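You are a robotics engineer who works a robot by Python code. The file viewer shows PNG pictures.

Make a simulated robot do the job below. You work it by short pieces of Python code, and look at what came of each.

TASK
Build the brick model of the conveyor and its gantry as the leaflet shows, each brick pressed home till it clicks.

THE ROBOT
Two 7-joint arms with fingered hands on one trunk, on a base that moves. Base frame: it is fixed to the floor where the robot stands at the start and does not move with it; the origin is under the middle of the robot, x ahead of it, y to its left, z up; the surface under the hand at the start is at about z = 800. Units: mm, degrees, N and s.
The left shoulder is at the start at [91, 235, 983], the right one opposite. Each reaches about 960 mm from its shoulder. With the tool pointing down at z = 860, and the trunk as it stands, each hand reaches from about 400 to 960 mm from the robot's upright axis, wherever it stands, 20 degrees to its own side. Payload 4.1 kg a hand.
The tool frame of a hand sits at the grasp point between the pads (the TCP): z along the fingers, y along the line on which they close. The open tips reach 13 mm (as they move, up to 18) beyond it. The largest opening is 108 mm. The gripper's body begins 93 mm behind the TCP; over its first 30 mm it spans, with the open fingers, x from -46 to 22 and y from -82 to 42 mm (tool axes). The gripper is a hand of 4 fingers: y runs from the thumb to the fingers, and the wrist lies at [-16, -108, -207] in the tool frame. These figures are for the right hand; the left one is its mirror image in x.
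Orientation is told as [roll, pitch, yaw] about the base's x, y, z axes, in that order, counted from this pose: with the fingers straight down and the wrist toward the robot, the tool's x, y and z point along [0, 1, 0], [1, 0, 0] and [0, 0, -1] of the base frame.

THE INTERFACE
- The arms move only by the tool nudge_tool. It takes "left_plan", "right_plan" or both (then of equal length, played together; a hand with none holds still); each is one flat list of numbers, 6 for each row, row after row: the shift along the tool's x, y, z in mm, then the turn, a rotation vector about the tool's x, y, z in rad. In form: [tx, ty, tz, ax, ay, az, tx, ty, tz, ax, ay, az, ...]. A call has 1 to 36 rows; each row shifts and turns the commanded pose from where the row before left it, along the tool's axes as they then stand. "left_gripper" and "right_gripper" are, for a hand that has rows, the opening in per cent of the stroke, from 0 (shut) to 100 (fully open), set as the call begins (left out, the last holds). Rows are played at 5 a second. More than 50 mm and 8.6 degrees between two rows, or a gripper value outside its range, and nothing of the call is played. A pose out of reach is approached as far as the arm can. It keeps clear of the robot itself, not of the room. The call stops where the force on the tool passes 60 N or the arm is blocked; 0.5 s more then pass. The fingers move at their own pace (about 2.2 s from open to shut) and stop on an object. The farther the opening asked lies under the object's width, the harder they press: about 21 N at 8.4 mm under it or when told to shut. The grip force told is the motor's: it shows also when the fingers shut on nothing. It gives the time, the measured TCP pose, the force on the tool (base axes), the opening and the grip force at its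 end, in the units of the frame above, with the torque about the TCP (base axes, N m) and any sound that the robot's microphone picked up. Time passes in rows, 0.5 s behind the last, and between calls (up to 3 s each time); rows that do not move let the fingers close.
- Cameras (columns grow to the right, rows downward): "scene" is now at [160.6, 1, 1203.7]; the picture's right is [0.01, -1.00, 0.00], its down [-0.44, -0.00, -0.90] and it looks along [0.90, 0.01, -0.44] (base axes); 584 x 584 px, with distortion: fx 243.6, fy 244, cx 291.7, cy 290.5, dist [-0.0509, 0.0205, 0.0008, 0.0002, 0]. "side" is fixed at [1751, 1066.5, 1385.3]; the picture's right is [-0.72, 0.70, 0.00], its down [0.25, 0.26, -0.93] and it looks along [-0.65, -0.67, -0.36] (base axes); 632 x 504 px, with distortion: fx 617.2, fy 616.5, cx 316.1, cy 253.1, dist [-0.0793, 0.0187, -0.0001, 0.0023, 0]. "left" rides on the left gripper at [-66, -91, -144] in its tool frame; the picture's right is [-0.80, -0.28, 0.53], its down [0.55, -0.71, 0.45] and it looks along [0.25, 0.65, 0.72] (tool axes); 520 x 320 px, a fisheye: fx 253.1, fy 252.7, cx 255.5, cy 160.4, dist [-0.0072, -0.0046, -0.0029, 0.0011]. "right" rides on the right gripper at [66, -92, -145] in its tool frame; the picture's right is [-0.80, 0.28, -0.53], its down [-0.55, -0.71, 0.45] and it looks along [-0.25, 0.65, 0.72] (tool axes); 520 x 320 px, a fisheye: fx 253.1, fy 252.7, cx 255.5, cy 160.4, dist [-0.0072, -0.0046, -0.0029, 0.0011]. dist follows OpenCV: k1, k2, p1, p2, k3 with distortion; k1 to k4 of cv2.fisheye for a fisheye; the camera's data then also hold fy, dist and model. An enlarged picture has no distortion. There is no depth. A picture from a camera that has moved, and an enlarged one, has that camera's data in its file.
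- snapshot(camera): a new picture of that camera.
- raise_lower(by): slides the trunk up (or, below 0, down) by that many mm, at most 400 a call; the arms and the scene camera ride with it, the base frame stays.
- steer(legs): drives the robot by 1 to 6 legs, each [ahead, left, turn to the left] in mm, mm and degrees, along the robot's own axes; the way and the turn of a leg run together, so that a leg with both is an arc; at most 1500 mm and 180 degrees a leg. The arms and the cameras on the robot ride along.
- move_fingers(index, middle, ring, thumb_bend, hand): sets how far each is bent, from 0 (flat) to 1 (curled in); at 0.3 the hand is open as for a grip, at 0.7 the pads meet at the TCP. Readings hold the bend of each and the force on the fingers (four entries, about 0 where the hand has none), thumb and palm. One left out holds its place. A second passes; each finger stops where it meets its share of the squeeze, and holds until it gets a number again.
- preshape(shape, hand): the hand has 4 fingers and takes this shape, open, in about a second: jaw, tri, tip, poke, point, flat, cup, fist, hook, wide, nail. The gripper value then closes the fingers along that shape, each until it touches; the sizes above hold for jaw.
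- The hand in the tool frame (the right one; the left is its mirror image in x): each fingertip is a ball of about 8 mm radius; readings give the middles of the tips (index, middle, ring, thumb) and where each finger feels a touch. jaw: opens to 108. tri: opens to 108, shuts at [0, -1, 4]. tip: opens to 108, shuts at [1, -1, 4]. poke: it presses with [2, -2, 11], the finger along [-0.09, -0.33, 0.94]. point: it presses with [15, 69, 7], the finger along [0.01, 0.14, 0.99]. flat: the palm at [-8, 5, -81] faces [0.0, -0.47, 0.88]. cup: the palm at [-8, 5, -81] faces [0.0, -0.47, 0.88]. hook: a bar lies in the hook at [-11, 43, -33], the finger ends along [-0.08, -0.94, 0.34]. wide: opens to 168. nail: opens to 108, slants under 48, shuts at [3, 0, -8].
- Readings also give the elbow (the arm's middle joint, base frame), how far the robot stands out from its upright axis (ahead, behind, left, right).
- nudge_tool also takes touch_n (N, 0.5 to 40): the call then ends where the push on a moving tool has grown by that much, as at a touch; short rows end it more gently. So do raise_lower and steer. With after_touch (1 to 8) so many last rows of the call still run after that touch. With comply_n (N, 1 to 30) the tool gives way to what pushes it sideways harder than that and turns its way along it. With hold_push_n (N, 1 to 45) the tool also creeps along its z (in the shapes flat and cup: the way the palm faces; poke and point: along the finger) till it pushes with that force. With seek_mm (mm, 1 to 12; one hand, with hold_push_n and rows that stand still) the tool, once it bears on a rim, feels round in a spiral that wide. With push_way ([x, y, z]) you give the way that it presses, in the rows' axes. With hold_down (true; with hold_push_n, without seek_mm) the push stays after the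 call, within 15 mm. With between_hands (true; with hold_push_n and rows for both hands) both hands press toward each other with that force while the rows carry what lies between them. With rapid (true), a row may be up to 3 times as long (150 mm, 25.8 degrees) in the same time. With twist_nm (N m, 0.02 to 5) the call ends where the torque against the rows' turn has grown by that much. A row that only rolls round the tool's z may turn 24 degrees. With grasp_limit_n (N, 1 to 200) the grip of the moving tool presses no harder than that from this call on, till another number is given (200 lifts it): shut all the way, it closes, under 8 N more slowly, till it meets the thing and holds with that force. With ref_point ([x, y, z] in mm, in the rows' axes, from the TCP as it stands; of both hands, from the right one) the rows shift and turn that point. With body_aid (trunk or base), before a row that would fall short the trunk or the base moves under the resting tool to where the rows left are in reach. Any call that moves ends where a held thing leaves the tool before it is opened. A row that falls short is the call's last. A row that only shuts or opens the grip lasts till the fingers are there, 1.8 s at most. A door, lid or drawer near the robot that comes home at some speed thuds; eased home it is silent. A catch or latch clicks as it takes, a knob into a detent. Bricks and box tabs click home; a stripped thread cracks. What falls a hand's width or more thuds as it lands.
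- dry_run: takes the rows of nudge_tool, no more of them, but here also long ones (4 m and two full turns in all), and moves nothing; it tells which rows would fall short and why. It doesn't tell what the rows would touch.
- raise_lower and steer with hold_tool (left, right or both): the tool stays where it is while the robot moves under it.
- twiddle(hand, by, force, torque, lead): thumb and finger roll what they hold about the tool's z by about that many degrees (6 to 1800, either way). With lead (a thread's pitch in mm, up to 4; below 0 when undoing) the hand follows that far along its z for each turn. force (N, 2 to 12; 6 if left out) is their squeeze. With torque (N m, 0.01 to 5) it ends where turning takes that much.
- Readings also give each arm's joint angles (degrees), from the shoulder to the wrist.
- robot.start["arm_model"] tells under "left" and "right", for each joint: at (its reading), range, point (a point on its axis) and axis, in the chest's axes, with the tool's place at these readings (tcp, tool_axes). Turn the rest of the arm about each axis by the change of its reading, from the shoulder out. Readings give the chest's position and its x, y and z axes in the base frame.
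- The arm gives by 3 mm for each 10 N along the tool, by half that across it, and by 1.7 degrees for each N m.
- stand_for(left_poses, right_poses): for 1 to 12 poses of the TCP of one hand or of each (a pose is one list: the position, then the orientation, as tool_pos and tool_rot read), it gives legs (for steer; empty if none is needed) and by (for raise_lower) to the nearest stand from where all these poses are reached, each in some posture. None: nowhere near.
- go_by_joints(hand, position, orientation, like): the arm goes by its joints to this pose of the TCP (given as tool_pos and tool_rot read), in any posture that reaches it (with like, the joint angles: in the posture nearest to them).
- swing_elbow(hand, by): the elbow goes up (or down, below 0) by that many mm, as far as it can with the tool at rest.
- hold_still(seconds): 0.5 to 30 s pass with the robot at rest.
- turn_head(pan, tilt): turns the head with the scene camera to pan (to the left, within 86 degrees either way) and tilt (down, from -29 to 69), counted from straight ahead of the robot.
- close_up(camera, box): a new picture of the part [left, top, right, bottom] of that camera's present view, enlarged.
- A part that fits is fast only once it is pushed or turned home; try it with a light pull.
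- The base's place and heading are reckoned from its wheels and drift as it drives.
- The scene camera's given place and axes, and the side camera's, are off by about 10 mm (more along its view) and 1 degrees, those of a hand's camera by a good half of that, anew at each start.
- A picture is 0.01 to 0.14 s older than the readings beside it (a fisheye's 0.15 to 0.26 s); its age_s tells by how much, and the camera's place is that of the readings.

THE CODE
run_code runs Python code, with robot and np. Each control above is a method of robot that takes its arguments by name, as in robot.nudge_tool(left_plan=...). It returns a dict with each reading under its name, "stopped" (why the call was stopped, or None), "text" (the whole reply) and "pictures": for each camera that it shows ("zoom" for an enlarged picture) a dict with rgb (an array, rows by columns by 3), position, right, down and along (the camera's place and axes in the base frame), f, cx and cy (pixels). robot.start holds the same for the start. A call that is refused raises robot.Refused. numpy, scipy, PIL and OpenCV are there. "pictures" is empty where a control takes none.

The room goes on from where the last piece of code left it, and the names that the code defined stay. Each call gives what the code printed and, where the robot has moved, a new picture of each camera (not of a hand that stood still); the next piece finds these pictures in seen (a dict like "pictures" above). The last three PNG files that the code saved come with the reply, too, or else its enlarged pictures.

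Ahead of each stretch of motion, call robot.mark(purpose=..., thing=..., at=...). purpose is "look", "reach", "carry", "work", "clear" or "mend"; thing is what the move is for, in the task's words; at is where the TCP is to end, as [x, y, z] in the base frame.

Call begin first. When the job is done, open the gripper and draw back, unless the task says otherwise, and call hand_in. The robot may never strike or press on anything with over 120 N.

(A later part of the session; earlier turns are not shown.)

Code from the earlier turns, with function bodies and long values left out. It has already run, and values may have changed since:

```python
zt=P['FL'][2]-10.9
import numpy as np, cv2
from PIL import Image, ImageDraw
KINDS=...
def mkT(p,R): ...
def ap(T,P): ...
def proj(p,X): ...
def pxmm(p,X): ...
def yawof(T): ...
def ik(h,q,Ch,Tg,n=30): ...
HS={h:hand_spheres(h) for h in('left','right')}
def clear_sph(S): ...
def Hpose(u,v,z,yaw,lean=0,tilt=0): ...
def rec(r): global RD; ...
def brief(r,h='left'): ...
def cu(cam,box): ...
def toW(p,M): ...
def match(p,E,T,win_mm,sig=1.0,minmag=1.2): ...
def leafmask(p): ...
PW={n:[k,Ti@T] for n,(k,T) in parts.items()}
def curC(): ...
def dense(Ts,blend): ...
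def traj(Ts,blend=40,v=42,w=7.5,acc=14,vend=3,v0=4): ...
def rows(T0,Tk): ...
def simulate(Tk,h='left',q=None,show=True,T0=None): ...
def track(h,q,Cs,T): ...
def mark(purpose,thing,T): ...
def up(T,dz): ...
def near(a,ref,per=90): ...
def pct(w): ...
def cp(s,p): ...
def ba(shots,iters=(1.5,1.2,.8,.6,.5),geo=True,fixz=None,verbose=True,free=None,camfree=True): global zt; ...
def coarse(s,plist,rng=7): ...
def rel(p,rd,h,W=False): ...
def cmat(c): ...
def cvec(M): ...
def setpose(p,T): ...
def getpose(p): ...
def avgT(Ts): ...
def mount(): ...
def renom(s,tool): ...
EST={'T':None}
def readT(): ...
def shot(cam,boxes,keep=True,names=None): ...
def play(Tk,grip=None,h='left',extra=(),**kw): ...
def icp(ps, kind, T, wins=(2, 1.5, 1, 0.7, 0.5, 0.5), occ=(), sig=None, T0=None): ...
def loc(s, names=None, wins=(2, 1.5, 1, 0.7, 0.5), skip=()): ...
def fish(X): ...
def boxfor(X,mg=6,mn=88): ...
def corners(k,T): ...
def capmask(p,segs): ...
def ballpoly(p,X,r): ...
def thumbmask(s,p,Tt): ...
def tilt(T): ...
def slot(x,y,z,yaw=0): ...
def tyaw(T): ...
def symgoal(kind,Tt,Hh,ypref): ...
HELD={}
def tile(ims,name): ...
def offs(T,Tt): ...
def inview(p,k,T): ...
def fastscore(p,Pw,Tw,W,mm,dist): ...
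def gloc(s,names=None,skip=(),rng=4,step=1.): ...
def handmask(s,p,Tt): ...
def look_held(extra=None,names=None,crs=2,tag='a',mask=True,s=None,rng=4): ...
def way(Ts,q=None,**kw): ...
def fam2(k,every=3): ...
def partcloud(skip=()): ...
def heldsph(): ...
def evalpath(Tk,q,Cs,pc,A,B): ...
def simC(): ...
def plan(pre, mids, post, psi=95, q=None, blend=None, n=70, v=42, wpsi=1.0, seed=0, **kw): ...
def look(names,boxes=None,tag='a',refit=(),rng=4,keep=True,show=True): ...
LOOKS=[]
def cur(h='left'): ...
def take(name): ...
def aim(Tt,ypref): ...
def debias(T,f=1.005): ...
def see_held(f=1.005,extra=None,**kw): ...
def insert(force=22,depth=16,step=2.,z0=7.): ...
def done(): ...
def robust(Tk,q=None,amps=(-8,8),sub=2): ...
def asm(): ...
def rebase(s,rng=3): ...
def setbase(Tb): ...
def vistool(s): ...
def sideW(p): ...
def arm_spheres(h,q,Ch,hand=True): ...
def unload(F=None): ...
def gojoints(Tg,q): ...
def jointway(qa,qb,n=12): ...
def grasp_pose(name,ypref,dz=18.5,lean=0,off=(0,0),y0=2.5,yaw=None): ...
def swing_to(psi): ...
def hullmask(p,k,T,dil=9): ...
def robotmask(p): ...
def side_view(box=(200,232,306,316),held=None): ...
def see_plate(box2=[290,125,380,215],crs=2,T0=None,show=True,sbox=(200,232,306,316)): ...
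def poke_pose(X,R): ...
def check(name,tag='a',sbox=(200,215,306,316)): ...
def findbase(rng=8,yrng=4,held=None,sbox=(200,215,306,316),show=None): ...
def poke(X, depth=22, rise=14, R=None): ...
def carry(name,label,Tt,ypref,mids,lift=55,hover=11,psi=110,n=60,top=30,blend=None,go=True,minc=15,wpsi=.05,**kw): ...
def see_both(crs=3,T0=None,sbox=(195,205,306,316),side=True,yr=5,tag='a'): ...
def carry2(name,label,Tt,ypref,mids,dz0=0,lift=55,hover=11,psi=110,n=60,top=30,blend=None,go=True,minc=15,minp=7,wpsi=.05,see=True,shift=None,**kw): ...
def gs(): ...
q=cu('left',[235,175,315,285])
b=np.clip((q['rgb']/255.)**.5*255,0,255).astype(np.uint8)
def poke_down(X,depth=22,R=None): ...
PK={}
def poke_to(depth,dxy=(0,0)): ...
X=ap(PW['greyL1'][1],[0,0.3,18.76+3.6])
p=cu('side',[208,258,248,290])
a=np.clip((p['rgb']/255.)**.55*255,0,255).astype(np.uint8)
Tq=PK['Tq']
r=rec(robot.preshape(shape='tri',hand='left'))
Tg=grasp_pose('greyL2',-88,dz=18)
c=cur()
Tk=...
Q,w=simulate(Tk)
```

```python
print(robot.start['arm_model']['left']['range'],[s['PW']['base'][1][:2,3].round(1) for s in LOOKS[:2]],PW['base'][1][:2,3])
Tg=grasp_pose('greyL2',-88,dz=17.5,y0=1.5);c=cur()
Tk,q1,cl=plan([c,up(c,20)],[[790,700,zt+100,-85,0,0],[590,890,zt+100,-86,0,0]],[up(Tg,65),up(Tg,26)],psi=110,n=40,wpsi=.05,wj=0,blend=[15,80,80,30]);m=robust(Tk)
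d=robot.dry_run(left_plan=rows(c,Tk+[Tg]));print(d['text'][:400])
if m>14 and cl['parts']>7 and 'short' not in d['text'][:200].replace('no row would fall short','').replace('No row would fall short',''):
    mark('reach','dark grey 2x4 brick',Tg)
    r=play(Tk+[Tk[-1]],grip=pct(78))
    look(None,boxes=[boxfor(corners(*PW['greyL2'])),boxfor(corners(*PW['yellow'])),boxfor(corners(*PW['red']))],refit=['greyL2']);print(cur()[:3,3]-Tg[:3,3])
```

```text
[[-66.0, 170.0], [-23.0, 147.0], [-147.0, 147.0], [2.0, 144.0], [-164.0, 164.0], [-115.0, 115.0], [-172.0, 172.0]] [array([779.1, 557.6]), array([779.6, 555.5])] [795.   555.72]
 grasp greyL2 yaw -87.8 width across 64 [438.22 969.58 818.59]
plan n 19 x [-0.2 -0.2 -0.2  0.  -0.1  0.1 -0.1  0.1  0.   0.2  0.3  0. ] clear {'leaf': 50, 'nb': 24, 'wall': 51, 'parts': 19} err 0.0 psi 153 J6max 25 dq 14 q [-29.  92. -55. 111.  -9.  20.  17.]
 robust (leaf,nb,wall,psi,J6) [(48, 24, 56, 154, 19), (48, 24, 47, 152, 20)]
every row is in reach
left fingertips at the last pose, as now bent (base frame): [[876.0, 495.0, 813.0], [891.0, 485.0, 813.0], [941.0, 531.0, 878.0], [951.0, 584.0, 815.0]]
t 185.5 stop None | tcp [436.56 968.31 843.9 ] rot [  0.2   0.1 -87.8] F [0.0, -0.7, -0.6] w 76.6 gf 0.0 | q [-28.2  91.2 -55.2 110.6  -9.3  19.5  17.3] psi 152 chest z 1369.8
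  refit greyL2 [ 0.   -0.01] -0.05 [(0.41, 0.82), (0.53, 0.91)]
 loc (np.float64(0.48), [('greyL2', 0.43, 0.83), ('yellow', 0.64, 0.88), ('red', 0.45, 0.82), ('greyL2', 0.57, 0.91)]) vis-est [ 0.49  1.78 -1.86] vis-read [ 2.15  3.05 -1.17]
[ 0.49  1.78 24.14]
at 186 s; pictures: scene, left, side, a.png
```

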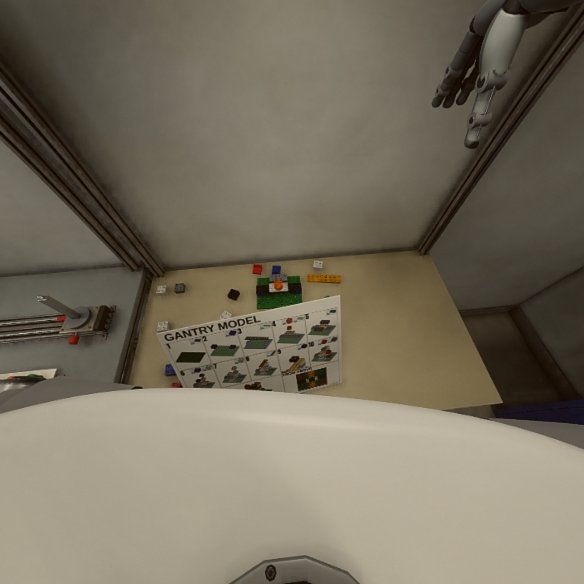

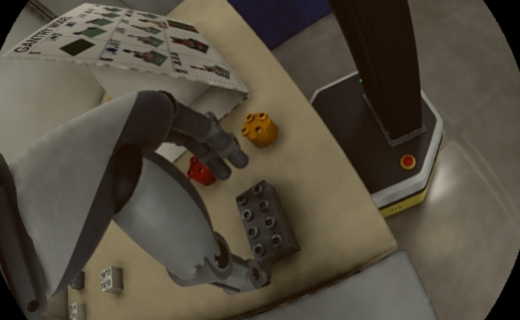

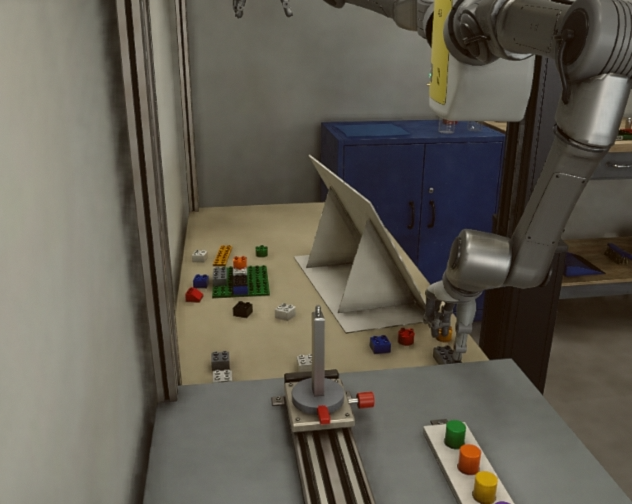

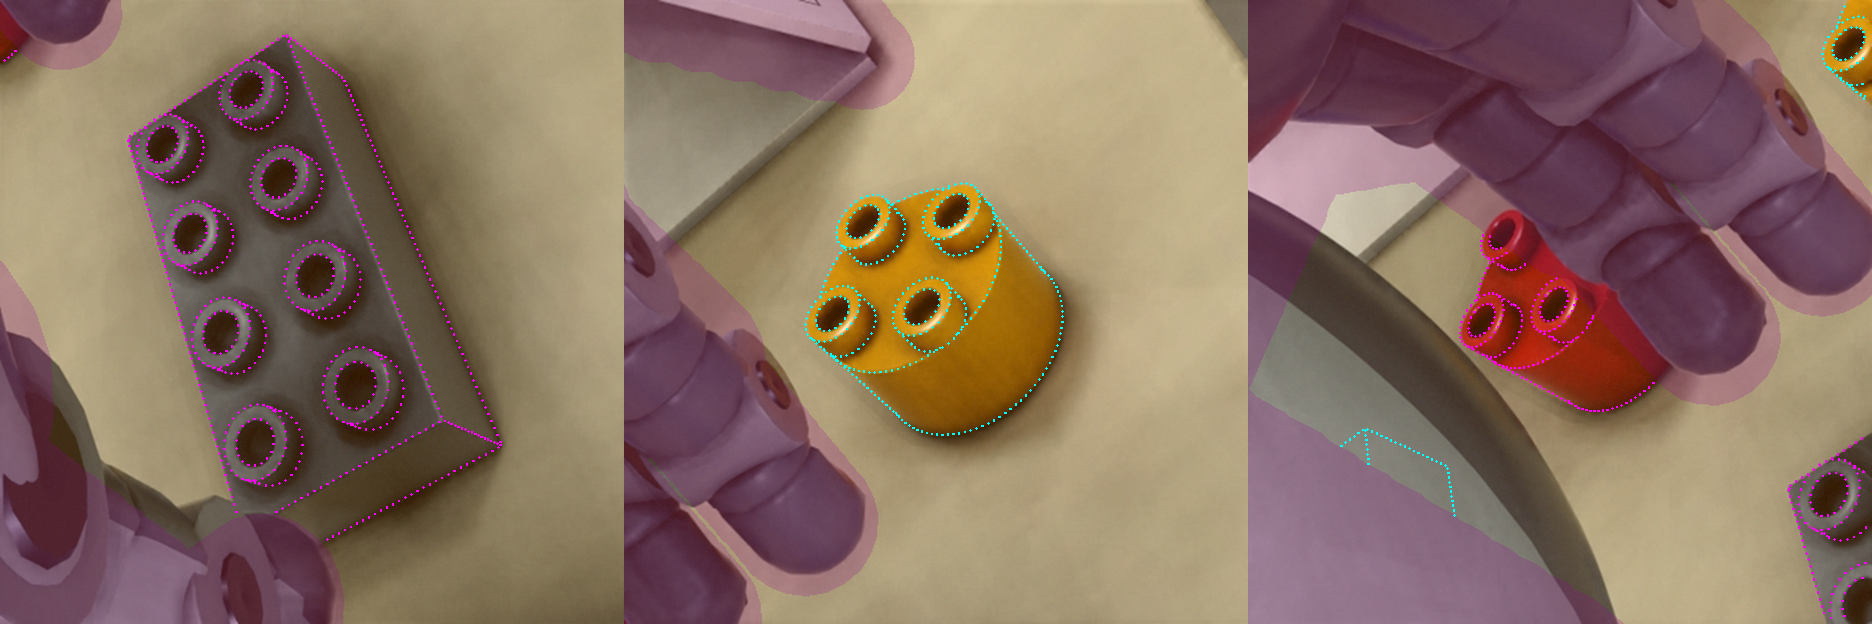

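```python
s=LOOKS[-1];q=shot('left',[[250,230,420,320]],keep=False);q['c']=s['c'];p=cp(q,q['pics'][0])
im=np.clip((p['rgb']/255.)**.6*255,0,255).astype(np.uint8).copy()
for v,col in((1036,(255,0,0)),(1026,(0,255,255))):
    for x in proj(p,np.array([[u,v,851] for u in range(360,480,3)],float)): cv2.circle(im,(int(x[0]),int(x[1])),1,col,-1)
Image.fromarray(im).resize((im.shape[1]*2,im.shape[0]*2)).save('d.png')
```

```text
at 186 s; pictures: d.png
```

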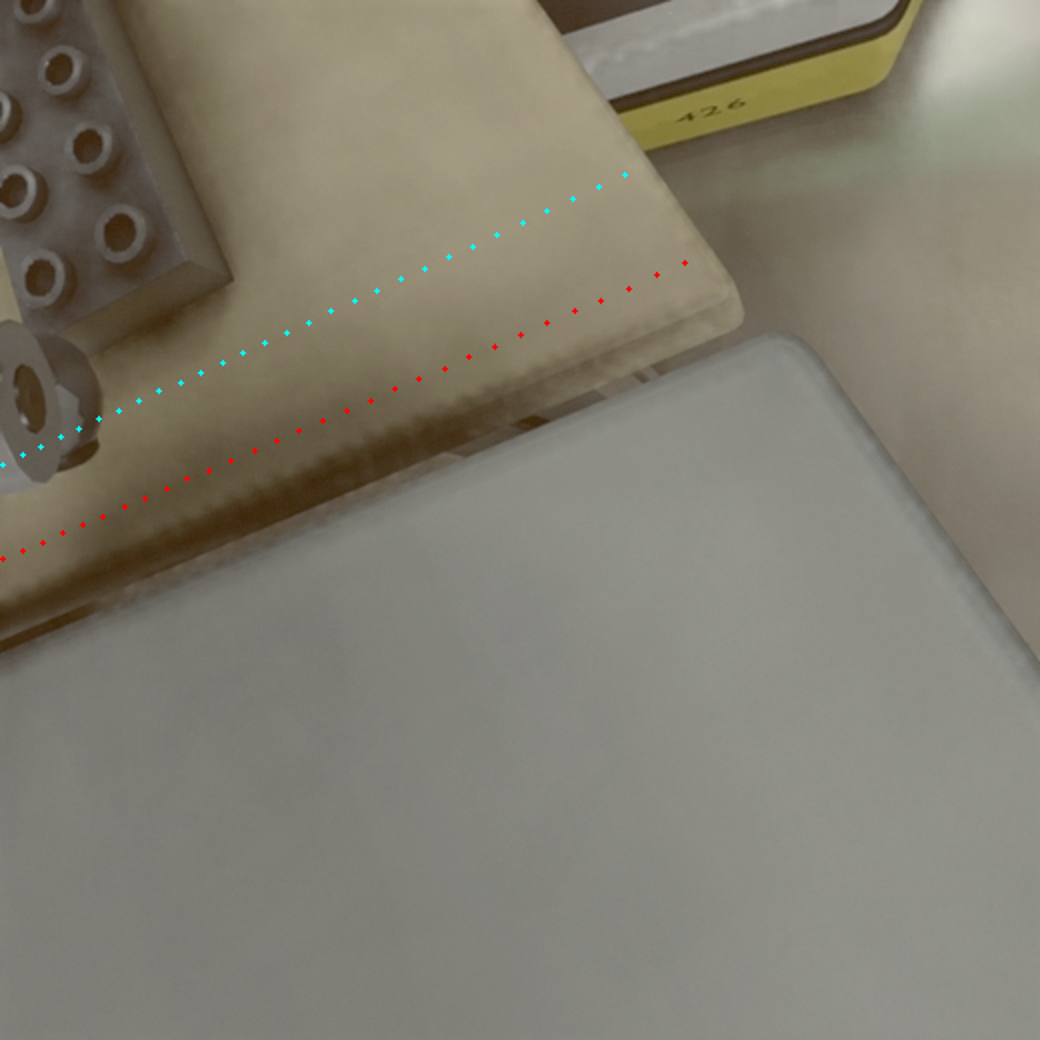

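```python
print(HS['left'].round(0).tolist())
sv=sideW(cu('side',(405,262,505,372)))
im=np.clip((sv['rgb']/255.)**.55*255,0,255).astype(np.uint8);im=cv2.resize(im,None,fx=2,fy=2,interpolation=cv2.INTER_CUBIC)
c=cur()
for P,r_,col in [(t,8,(255,0,0)) for t in RD['left_fingertips']]+[([27,3,-34],10,(0,255,255)),([27,30,-34],10,(0,255,0))]:
    X=ap(c,P);x=proj(sv,X[None])[0];cv2.circle(im,(int(x[0]*2+.5),int(x[1]*2+.5)),int(r_*pxmm(sv,X)*2),col,1)
Image.fromarray(im).save('d.png')
```

```text
[[-66.0, -97.0, -152.0, 24.0], [-45.0, -92.0, -155.0, 14.0], [-25.0, -88.0, -158.0, 14.0], [13.0, -55.0, -135.0, 34.0], [13.0, -30.0, -115.0, 32.0], [12.0, -5.0, -105.0, 30.0], [-5.0, 18.0, -98.0, 20.0], [28.0, 18.0, -95.0, 22.0], [12.0, 20.0, -97.0, 22.0], [-0.0, -42.0, -85.0, 22.0], [-9.0, 38.0, -68.0, 13.0], [-9.0, 46.0, -42.0, 13.0], [-9.0, 40.0, -18.0, 11.0], [-9.0, 31.0, 2.0, 9.0], [10.0, 38.0, -68.0, 13.0], [10.0, 46.0, -42.0, 13.0], [10.0, 40.0, -18.0, 11.0], [10.0, 31.0, 2.0, 9.0], [32.0, 38.0, -68.0, 13.0], [32.0, 46.0, -42.0, 13.0], [32.0, 40.0, -18.0, 11.0], [32.0, 31.0, 2.0, 9.0], [4.0, -50.0, -58.0, 14.0], [4.0, -46.0, -30.0, 13.0], [3.0, -31.0, 0.0, 9.0]]
at 186 s; pictures: d.png
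```

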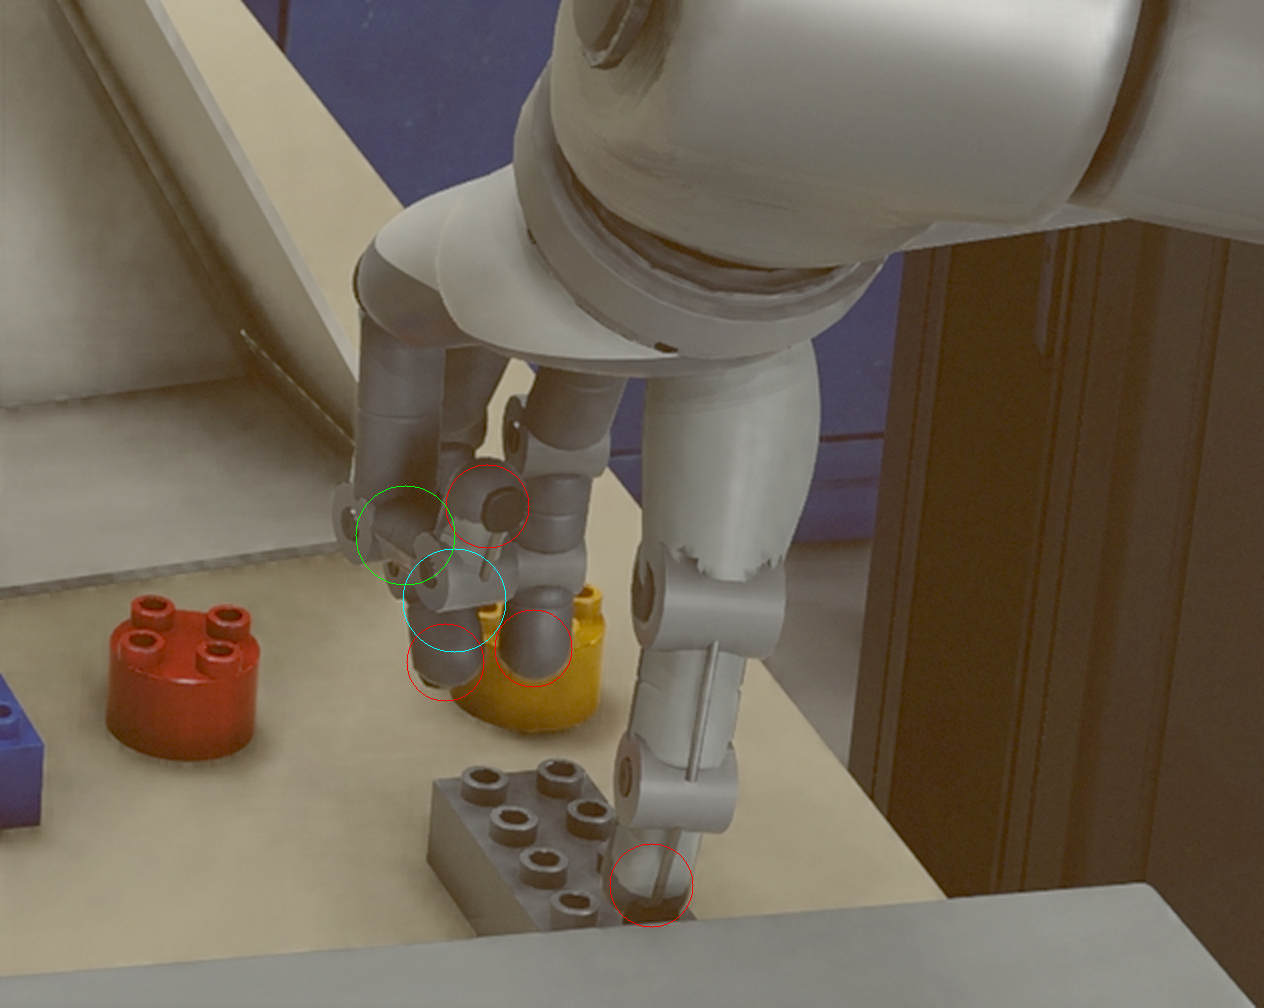

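```python
H0=HS['left'];keep=[i for i,x in enumerate(H0) if not(x[0]==32 and x[2]>-50)]
HS['left']=np.vstack([H0[keep],[[31,30,-38,12],[28,16,-38,10.5],[27,3,-40,11],[27,-8,-60,9]]])
def grasp2(name,ypref,dz=17.5,lean=0,tl=0,x0=-.3,y0=2.,off=(0,0),yaw=None):
    k,T=PW[name];yw=near(yawof(T),ypref,90) if yaw is None else yaw;assert abs(yw-ypref)<30,(yw,ypref)
    c=ap(T,[off[0],off[1],0]);Tg=Hpose(c[0],c[1],zt+dz-4,yw,lean,tl)@mkT([x0,y0,-4],np.eye(3))
    print(' grasp',name,'yaw',round(yw,1),'width',round(np.abs(Tg[:3,1]@T[:3,:2])@(np.array(KINDS[k][:2])*16.)),Tg[:3,3],'z axis',Tg[:3,2]);return Tg
for tl in(10,-10):
    Tg=grasp2('greyL2',-88,tl=tl,x0=-1.5,y0=1.5)
    if Tg[0,2]>0: break
c=cur();Tk=traj([c,up(Tg,9),Tg],blend=5,v=12,acc=6,w=4);Q,w=simulate(Tk)
Hh=np.linalg.inv(Tg)@PW['greyL2'][1];Tp=symgoal('b24',slot(0,-48,6.4),Hh,-90)@np.linalg.inv(Hh);print(Tp[:3,3],tyaw(Tp),Tp[:3,2])
sav=PW.pop('greyL2');HELD.update(name='greyL2',kind='b24',H=Hh)
Tk2,q1,cl=plan([Tg,up(Tg,60)],[[620,900,zt+100,-88,0,0],[760,740,zt+95,-90,0,0]],[up(Tp,50),up(Tp,11)],q=Q[-1],psi=110,n=80,wpsi=.05,wj=0,blend=[25,80,80,16])
print(clear_sph(arm_spheres('left',ik('left',q1,simC(),up(Tp,3))[0],simC())))
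pc=partcloud();S=HS['left'];d=pc.query(ap(up(Tp,3.4),S[:,:3]))[0]-S[:,3];print([(S[i].tolist(),round(d[i],1)) for i in np.argsort(d)[:7]])
PW['greyL2']=sav;HELD.clear()
```

```text
grasp greyL2 yaw -87.9 width 63 [437.04 968.86 818.26] z axis [-0.01  0.17 -0.98]
 grasp greyL2 yaw -87.9 width 63 [436.99 970.24 818.79] z axis [ 0.01 -0.17 -0.98]
sim n 5 err 0.0 worst {'leaf': (102, 0), 'nb': (8, 4), 'wall': (464, 0)} q [-25.  85. -57.  99.  -8.  35.  15.] psi [152, 152, 151, 151, 151, 151] maxdq 5.0
[745.49 556.25 825.18] -91.51116003573144 [-0.   -0.17 -0.98]
plan n 19 x [-0.2  0.  -0.   0.1  0.4 -0.  -0.2  0.   0.3  0.1  0.1 -0.5] clear {'leaf': 68, 'nb': 11, 'wall': 146, 'parts': 15} err 0.0 psi 96 J6max 35 dq 13 q [ 47.  47. -91.  82. -44.  20.  91.]
{'leaf': 101.14878605776107, 'nb': 185.69997738024162, 'wall': 150.30056336535824}
[([28.0, 16.0, -38.0, 10.5], np.float64(-2.2)), ([27.0, 3.0, -40.0, 11.0], np.float64(-2.0)), ([31.0, 30.0, -38.0, 12.0], np.float64(-0.2)), ([3.0, -31.0, 0.0, 9.0], np.float64(3.1)), ([-9.0, 31.0, 2.0, 9.0], np.float64(11.6)), ([10.0, 31.0, 2.0, 9.0], np.float64(11.6)), ([10.0, 40.0, -18.0, 11.0], np.float64(15.0))]
at 186 s; pictures: none, as the robot has not moved
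```

```python
Tg=grasp2('greyL2',-88,lean=11,x0=-1.5,y0=1.5)
c=cur();Tk=traj([c,up(Tg,9),Tg],blend=5,v=12,acc=6,w=4);Q,w=simulate(Tk)
Hh=np.linalg.inv(Tg)@PW['greyL2'][1];Tp=symgoal('b24',slot(0,-48,6.4),Hh,-90)@np.linalg.inv(Hh);print(Tp[:3,3],tyaw(Tp),Tp[:3,2])
sav=PW.pop('greyL2');HELD.update(name='greyL2',kind='b24',H=Hh)
Tk2,q1,cl=plan([Tg,up(Tg,60)],[[620,900,zt+100,-88,5,0],[760,740,zt+95,-90,8,0]],[up(Tp,50),up(Tp,11)],q=Q[-1],psi=110,n=80,wpsi=.05,wj=0,blend=[25,80,80,16])
print(clear_sph(arm_spheres('left',ik('left',q1,simC(),up(Tp,3))[0],simC())))
pc=partcloud();S=HS['left'];d=pc.query(ap(up(Tp,3.4),S[:,:3]))[0]-S[:,3];print([(S[i].tolist(),round(d[i],1)) for i in np.argsort(d)[:7]])
PW['greyL2']=sav;HELD.clear()
for T in Tk: print(T[:3,3],T[:3,2])
```

```text
grasp greyL2 yaw -87.9 width 64 [436.28 969.5  818.23] z axis [ 0.19  0.01 -0.98]
sim n 5 err 0.0 worst {'leaf': (100, 3), 'nb': (16, 3), 'wall': (471, 0)} q [-41.  82. -41. 109.  -7.  16.   2.] psi [152, 150, 149, 148, 148, 148] maxdq 6.0
[744.74 555.55 824.63] -91.51127292064719 [ 0.19 -0.01 -0.98]
plan n 19 x [-0.4 -0.1 -1.   0.4  0.5 -0.7 -0.6  0.  -0.3  0.4  0.6 -0.7] clear {'leaf': 64, 'nb': 17, 'wall': 173, 'parts': 16} err 0.0 psi 115 J6max 16 dq 14 q [  65.   45. -118.   96.  -19.   -9.   73.]
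{'leaf': 89.6907487525213, 'nb': 168.430008322386, 'wall': 176.88135671022553}
[([-9.0, 31.0, 2.0, 9.0], np.float64(3.9)), ([28.0, 16.0, -38.0, 10.5], np.float64(5.7)), ([27.0, 3.0, -40.0, 11.0], np.float64(7.2)), ([10.0, 31.0, 2.0, 9.0], np.float64(7.5)), ([3.0, -31.0, 0.0, 9.0], np.float64(8.4)), ([31.0, 30.0, -38.0, 12.0], np.float64(8.9)), ([10.0, 40.0, -18.0, 11.0], np.float64(18.7))]
[438.22 970.99 839.61] [ 0.04  0.   -1.  ]
[437.4  970.36 834.35] [ 0.11  0.   -0.99]
[436.66 969.79 829.24] [ 0.17  0.01 -0.99]
[436.28 969.5  822.94] [ 0.19  0.01 -0.98]
[436.28 969.5  818.23] [ 0.19  0.01 -0.98]
at 186 s; pictures: none, as the robot has not moved
```

```python
Tg=grasp2('greyL2',-88,lean=11,x0=-1.5,y0=1.5,dz=17.8);c=cur();Tk=traj([c,up(Tg,9),Tg],blend=5,v=12,acc=6,w=4)
mark('reach','dark grey 2x4 brick',Tg);r=play(Tk)
if r['stopped'] is None and abs(r['left_wrist_force'][2])<2.5:
    r=play([cur()],grip=0);print(r['left_fingertips'],r.get('left_touch'),r['left_finger forces'])
    if 48<r['left_grip_width']<66:
        T2=carry2('greyL2','dark grey 2x4 brick',slot(0,-48,6.4),-90,[[620,900,zt+100,-88,8,0],[755,740,zt+90,-90,10,0]],top=45,lift=60,n=60,minc=12,minp=5)
```

```text
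grasp greyL2 yaw -87.9 width 64 [436.28 969.5  818.53] z axis [ 0.19  0.01 -0.98]
t 187.0 stop None | tcp [434.07 965.94 818.7 ] rot [ 10.7  -0.3 -88.1] F [0.2, -0.9, -0.1] w 76.6 gf 0.1 | q [-41.3  81.6 -41.3 108.7  -7.1  16.9   2.1] psi 148 chest z 1369.8
t 188.5 stop None | tcp [433.72 965.57 819.  ] rot [ 10.7  -0.2 -88.1] F [-0.4, -0.7, 0.1] w 56.5 gf 21.5 | q [-41.3  81.6 -41.3 108.8  -7.1  16.9   2.1] psi 148 chest z 1369.8
[[-10.3, 36.9, 5.1], [9.3, 37.2, 4.2], [27.5, -7.7, -65.4], [3.6, -36.9, 2.9]] [[-10.2, 32.6, 3.7], [9.2, 32.2, 3.3], None, [4.1, -31.5, 3.2]] [9.7, 10.1, 0.0, 0.0, 19.5, 0.0]
 in tool [-1.13 -1.5  17.55]
 place at [744.74 555.55 824.93] yaw -91.5
plan n 19 x [ 0.4 -0.2  0.3  1.   0.8  0.2 -0.5  0.3 -0.5  0.7  0.6 -1.2] clear {'leaf': 45, 'nb': 17, 'wall': 173, 'parts': 16} err 0.0 psi 97 J6max 17 dq 14 q [ 51.  47. -98. 105.  25. -22.  18.]
 robust (leaf,nb,wall,psi,J6) [(37, 16, 173, 91, -27), (52, 16, 173, 101, -19)]
t 193.9 stop None | tcp [742.76 552.47 837.  ] rot [ 11.   -0.1 -91.5] F [0.4, -0.9, 0.5] w 54.8 gf 20.7 | q [ 51.   47.8 -98.4 105.5  24.7 -21.7  18.5] psi 97 chest z 1369.7
[10.3, 10.8, 0.0, 0.1, 21.1, 0.1] [[-9.5, 32.0, 3.5], [8.3, 31.5, 3.9], None, [3.8, -31.8, 2.8]]
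 loc 0.39 [0.69, 0.65, 0.52, 0.72, 0.41, 0.57, 0.62, 0.86] vis-est [ 1.53 -1.62  0.02] vis-read [ 3.51  1.45 -1.06]
 hand 0.47 [(0.56, 0.85)] ('offset', array([ 3.48,  1.17, 10.42]), 'rot', array([-0.26,  0.15, -0.03]))
 side (np.float64(0.42), [('base', 0.47, 0.69), ('blue2', 0.7, 0.81), ('blue4', 0.33, 1.0), ('blackP', 0.48, 0.72), ('whiteP', 0.41, 0.81), ('orange', 0.46, 0.64), ('greyL1', 0.44, 0.74)])
 both [(0.58, 0.85), (0.57, 0.83)] ('offset', array([ 3.41,  1.06, 10.62]), 'rot', array([-0.18,  0.02, -0.11]))
 in tool [-1.63  0.39 18.05]
at 194 s; pictures: scene, left, side
```

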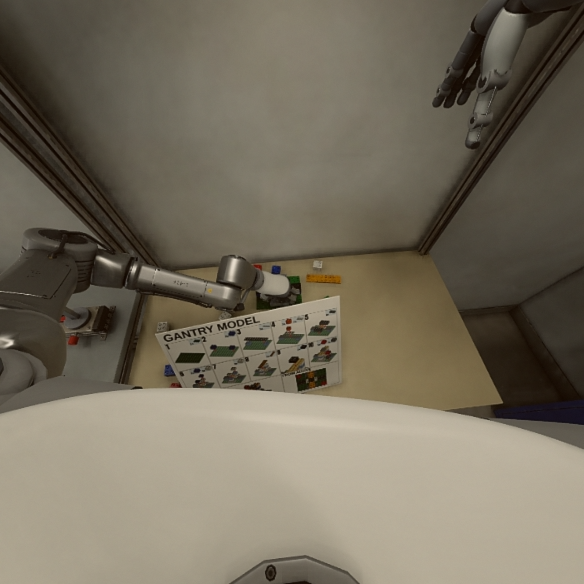

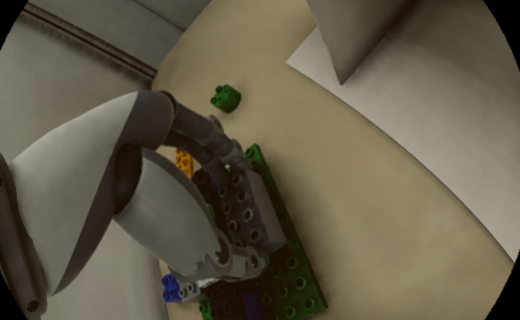

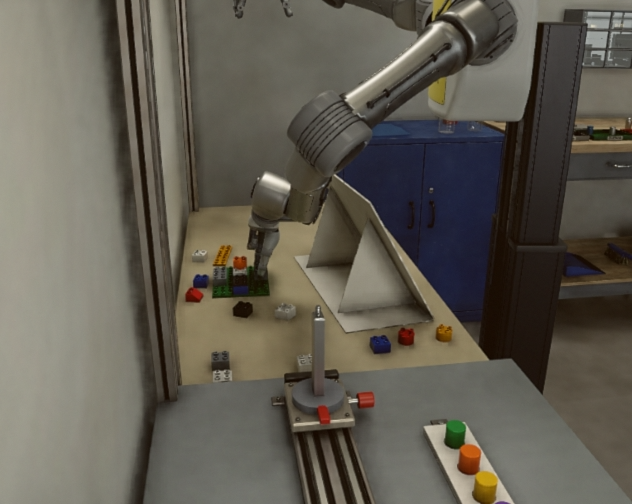

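```python
def align(z=6.5,**kw):
    Tg=HELD['goal']@np.linalg.inv(HELD['H']);dz=cur()[2,3]-Tg[2,3];mark('carry',HELD.get('label'),Tg)
    r=play([up(Tg,(dz+z)/2),up(Tg,z),up(Tg,z)]);return see_both(**kw)
T2=align()
```

```text
t 195.0 stop None | tcp [742.02 555.25 834.  ] rot [ 11.   -0.1 -91.5] F [0.0, -0.7, -0.7] w 54.8 gf 21.6 | q [ 50.4  48.  -98.3 105.2  24.3 -21.4  18.2] psi 98 chest z 1369.7
 loc 0.37 [0.67, 0.68, 0.75, 0.53, 0.89] vis-est [ 0.01  0.07 -0.11] vis-read [ 3.1  2.3 -2.1]
 hand 0.47 [(0.56, 0.85)] ('offset', array([-0.16, -0.09,  6.4 ]), 'rot', array([-0.28,  0.17, -0.05]))
 side (np.float64(0.42), [('base', 0.47, 0.7), ('blue2', 0.79, 0.82), ('blue4', 0.35, 0.98), ('blackP', 0.48, 0.71), ('whiteP', 0.39, 0.81), ('orange', 0.46, 0.63), ('greyL1', 0.44, 0.73)])
 both [(0.58, 0.85), (0.44, 0.78)] ('offset', array([-0.31, -0.24,  6.67]), 'rot', array([-0.19,  0.14, -0.08]))
 in tool [-1.64  0.36 18.02]
at 195 s; pictures: scene, left, side
```

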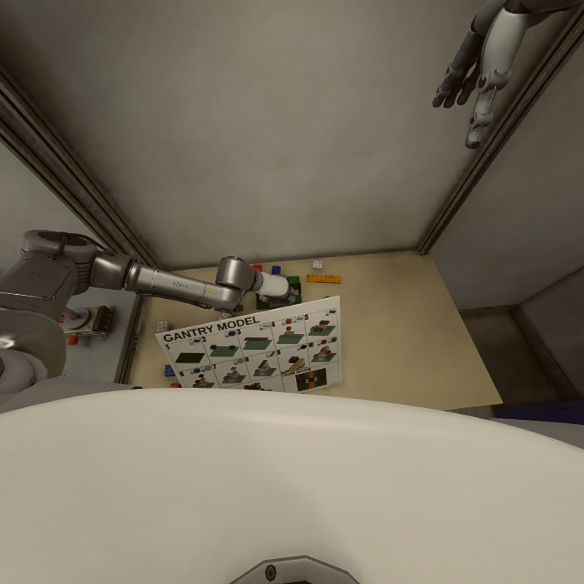

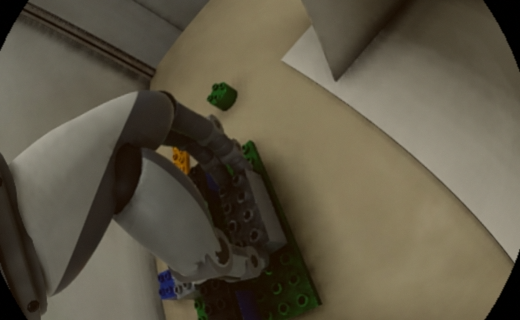

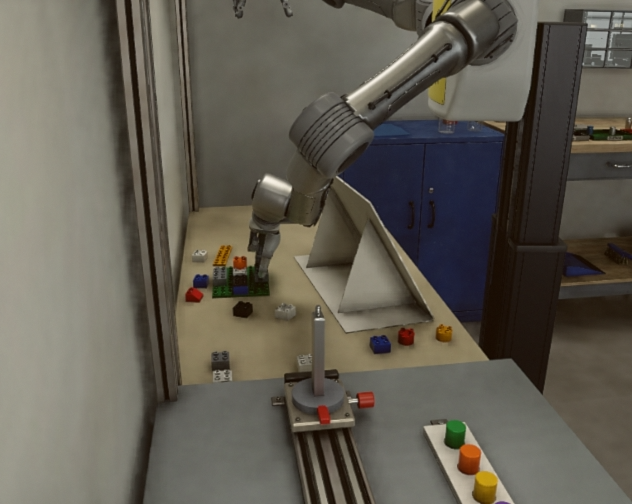

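View /workdir/runs/start0/a.png

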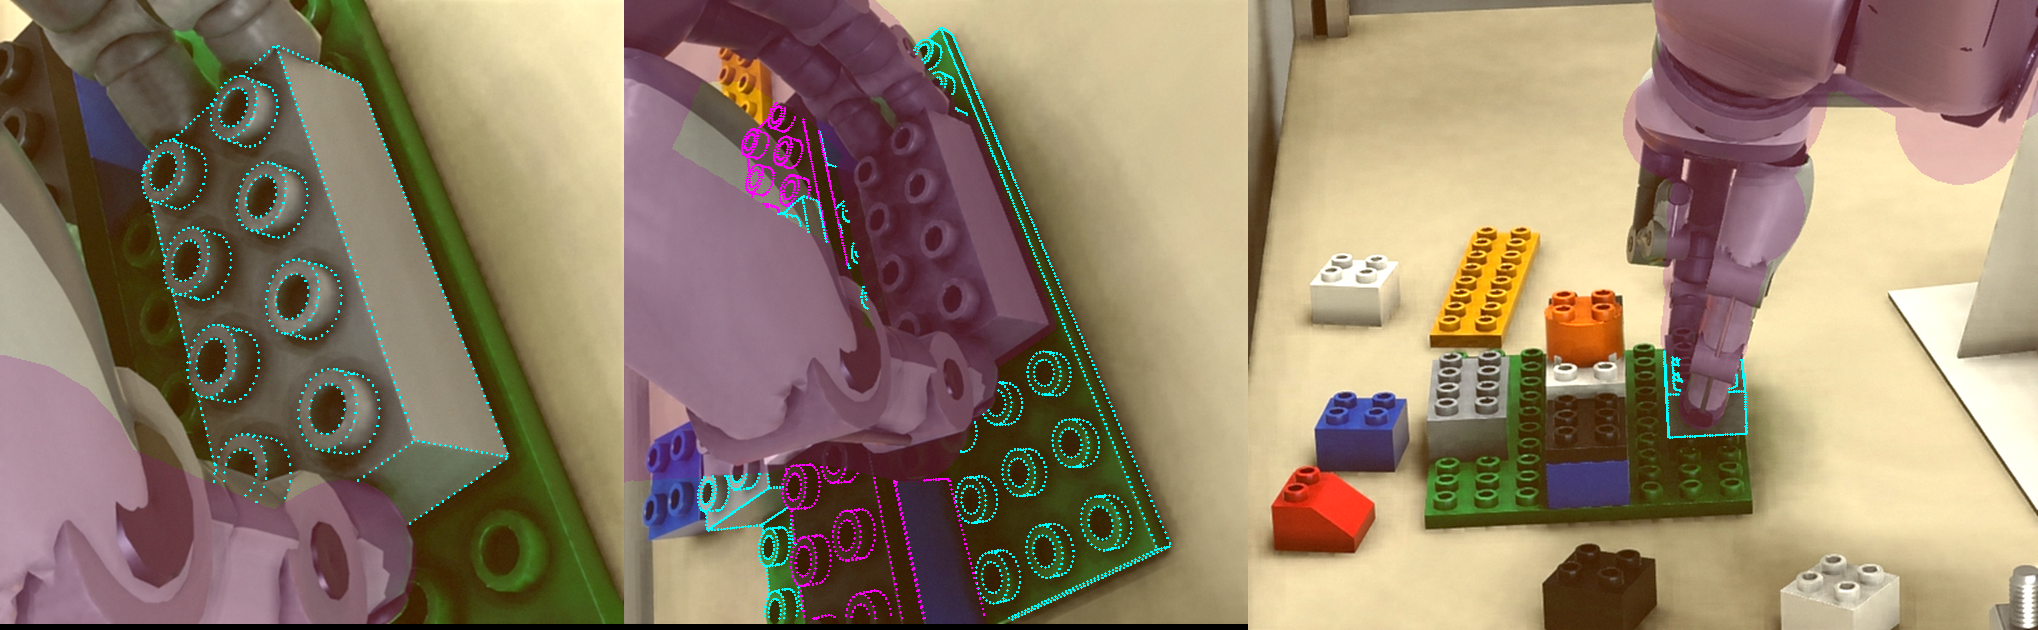

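```python
r=insert(7,depth=4,step=1.2)
T2=see_both()
dzs=(T2[2,3]-HELD['goal'][2,3]);print(dzs)
```

```text
t 197.3 stop stopped in row 9 (left hand): the force on the tool changed by as much as was asked; the commanded pose now lies on the row's line, as far along as the tool got | tcp [742.65 554.35 828.8 ] rot [ 11.4  -0.6 -91.4] F [0.7, 1.1, 1.3] w 55.2 gf 20.9 | q [ 49.2  47.6 -97.5 104.5  23.2 -21.1  18.1] psi 96 chest z 1369.6
   > stopped in row 9 (left hand): the force on the tool changed by as much as was asked; the commanded pose now lies on the row's line, as far along as the tool got
 loc 0.35 [0.7, 0.68, 0.73, 0.57, 0.51, 0.88] vis-est [ 0.79 -0.57  0.29] vis-read [ 2.69  2.53 -0.81]
 hand 0.46 [(0.51, 0.84)] ('offset', array([0.15, 0.25, 2.8 ]), 'rot', array([ 0.24, -0.25, -0.04]))
 side (np.float64(0.43), [('base', 0.48, 0.72), ('blue2', 0.72, 0.8), ('blue4', 0.3, 0.96), ('blackP', 0.46, 0.74), ('whiteP', 0.37, 0.84), ('orange', 0.5, 0.63), ('greyL1', 0.45, 0.75)])
 both [(0.53, 0.84), (0.43, 0.78)] ('offset', array([-0.03,  0.07,  3.09]), 'rot', array([ 0.31, -0.28, -0.06]))
 in tool [-1.6  -0.14 17.74]
2.798496448037781
at 197 s; pictures: scene, left, side
```

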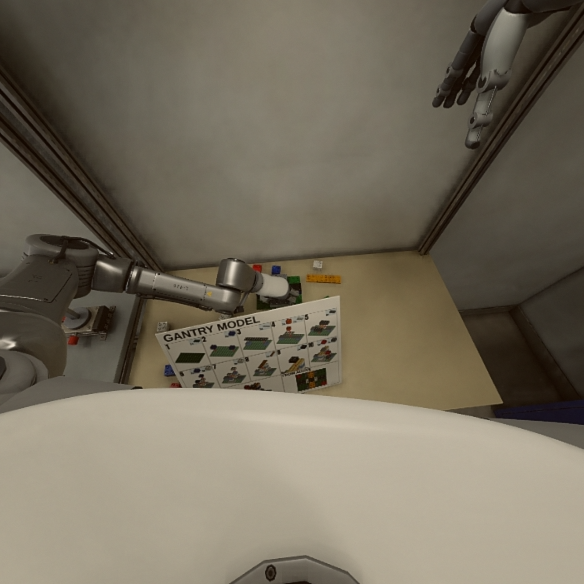

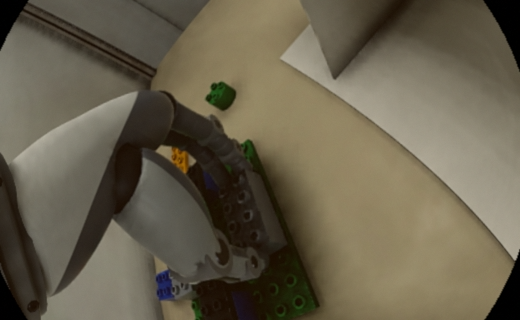

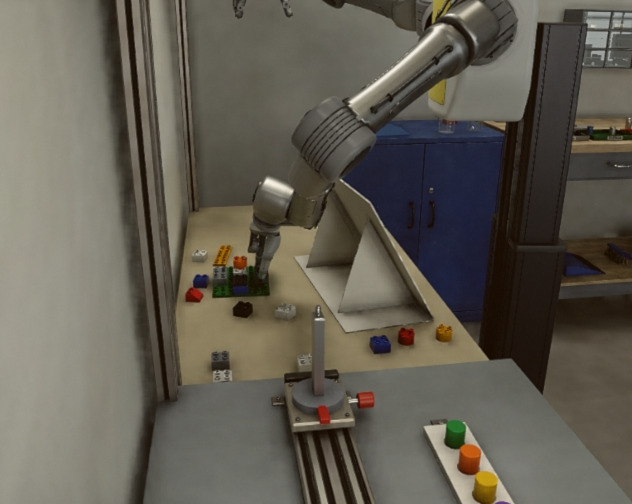

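```python
c=cur();G0=HELD['goal'].copy();X=ap(G0,[0,0,18.76+3.4])
Rp=Hpose(0,0,0,-101,5)[:3,:3];Tq=mkT(X+[0,0,8.9]-Rp@np.array([-2,-2.5,3.]),Rp)
pc=partcloud();S=np.array([[31,30,-38,12],[28,16,-38,10.5],[27,3,-40,11],[11,30,-34,12],[10,3,-34,11]]);print(pc.query(ap(up(Tq,-7),S[:,:3]))[0]-S[:,3],Tq[2,3]-c[2,3])
Tu=up(Tq,15);Tk=[c,up(c,2),up(c,11),up(c,21)]+traj([up(c,21),Tu],v=10,w=6,acc=8,v0=8);Q,w=simulate(Tk)
if w['leaf'][0]>15:
    mark('work','dark grey 2x4 brick',Tq)
    r=play(Tk,grip=pct(74));done()
    r=rec(robot.preshape(shape='poke',hand='left'));brief(r);print(r['left_fingertips'])
    findbase();check('greyL2',tag='c')
```

```text
[13.83  6.2   5.45 21.62 14.28] 13.720812786733632
sim n 7 err 0.0 worst {'leaf': (52, 3), 'nb': (160, 5), 'wall': (146, 6)} q [  70.   46. -117.  104.   45.   -7.   10.] psi [97, 97, 97, 98, 105, 113, 118, 118] maxdq 8.0
t 200.1 stop None | tcp [745.88 551.86 858.  ] rot [   5.3   -0.1 -101. ] F [0.1, -0.3, -0.5] w 73.9 gf 0.0 | q [  69.4   46.  -116.7  104.6   43.5   -7.3   10.8] psi 118 chest z 1369.7
t 201.7 stop None | tcp [746.17 552.31 858.2 ] rot [   5.1   -0.1 -101. ] F [0.1, 0.5, 1.3] w 0.0 gf 0.0 | q [  69.6   46.  -116.9  104.6   43.7   -7.2   10.8] psi 118 chest z 1369.7
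[[-1.7, 4.1, 5.7], [10.4, -3.2, -44.1], [26.9, -7.9, -54.1], [-6.4, -2.1, -40.6]]
 base shift [-0.61 -0.53 -0.34] score 0.42
 side (np.float64(0.42), [('base', 0.44, 0.76), ('blue2', 0.82, 0.67), ('blue4', 0.34, 0.65), ('blackP', 0.62, 0.71), ('whiteP', 0.61, 0.73), ('orange', 0.51, 0.6), ('greyL1', 0.46, 0.77), ('greyL2', 0.58, 0.47)])
greyL2 0.4 [(0.26, 0.84), (0.29, 0.93), (0.42, 0.79)] ('offset', array([-0.02,  0.02,  3.26]), 'rot', array([ 0.48, -0.41, -0.06]))
at 202 s; pictures: scene, left, side, c.png
```

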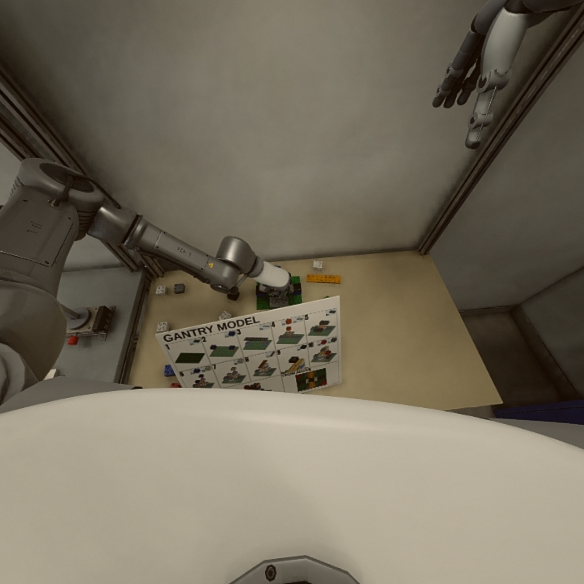

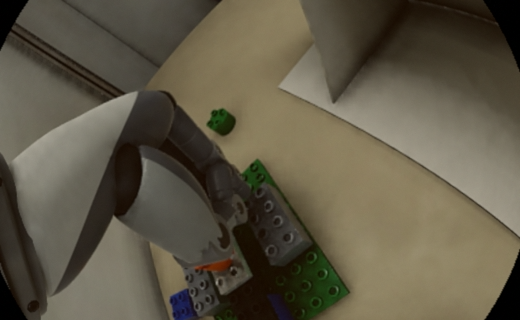

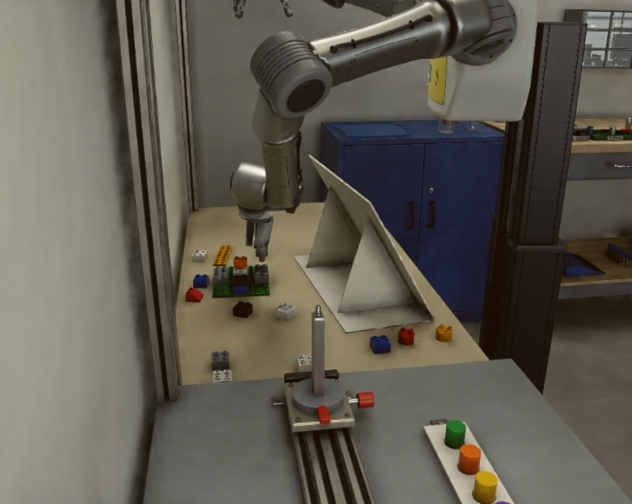

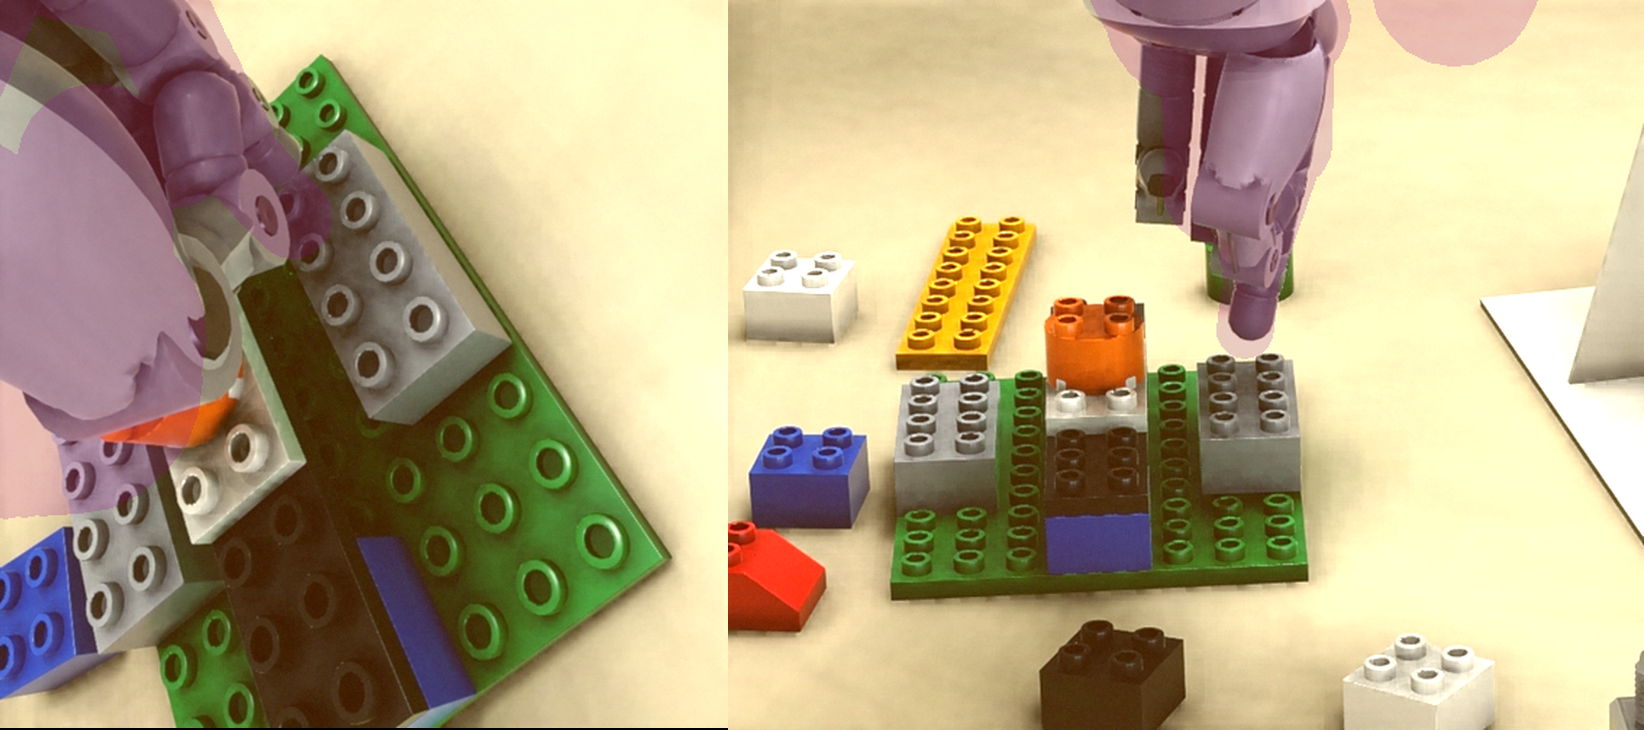

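```python
X=ap(PW['greyL2'][1],[0,0,18.76+3.3]);mark('work','dark grey 2x4 brick',mkT(X+[0,0,8],np.eye(3)))
r=poke(X,depth=24.5,rise=22);print(r['left_fingertips'])
findbase();check('greyL2',tag='c')
```

```text
sim n 8 err 0.0 worst {'leaf': (81, 7), 'nb': (160, 7), 'wall': (147, 7)} q [  71.   46. -118.  105.   44.   -7.   11.] psi [119, 118, 118, 118, 118, 118, 119, 119, 119] maxdq 2.0
t 205.6 stop None | tcp [745.46 551.07 864.7 ] rot [   5.    -0.1 -101. ] F [-0.4, -0.9, -0.3] w 0.0 gf 0.1 | q [  70.2   46.6 -116.8  105.9   43.7   -7.7   11.2] psi 118 chest z 1369.6
   > heard: click
[[-2.9, 1.2, 2.9], [9.9, -3.8, -50.2], [26.5, -8.2, -60.3], [-5.6, -3.5, -44.7]]
 base shift [-0.33 -0.28  0.19] score 0.44
 side (np.float64(0.44), [('base', 0.45, 0.77), ('blue2', 0.79, 0.73), ('blue4', 0.33, 0.78), ('blackP', 0.63, 0.7), ('whiteP', 0.59, 0.72), ('orange', 0.56, 0.63), ('greyL1', 0.44, 0.76), ('greyL2', 0.4, 0.77)])
greyL2 0.41 [(0.26, 0.84), (0.3, 0.91), (0.41, 0.77)] ('offset', array([-0.03,  0.07,  0.07]), 'rot', array([ 0.16, -0.15, -0.01]))
at 206 s; pictures: scene, left, side, c.png
```

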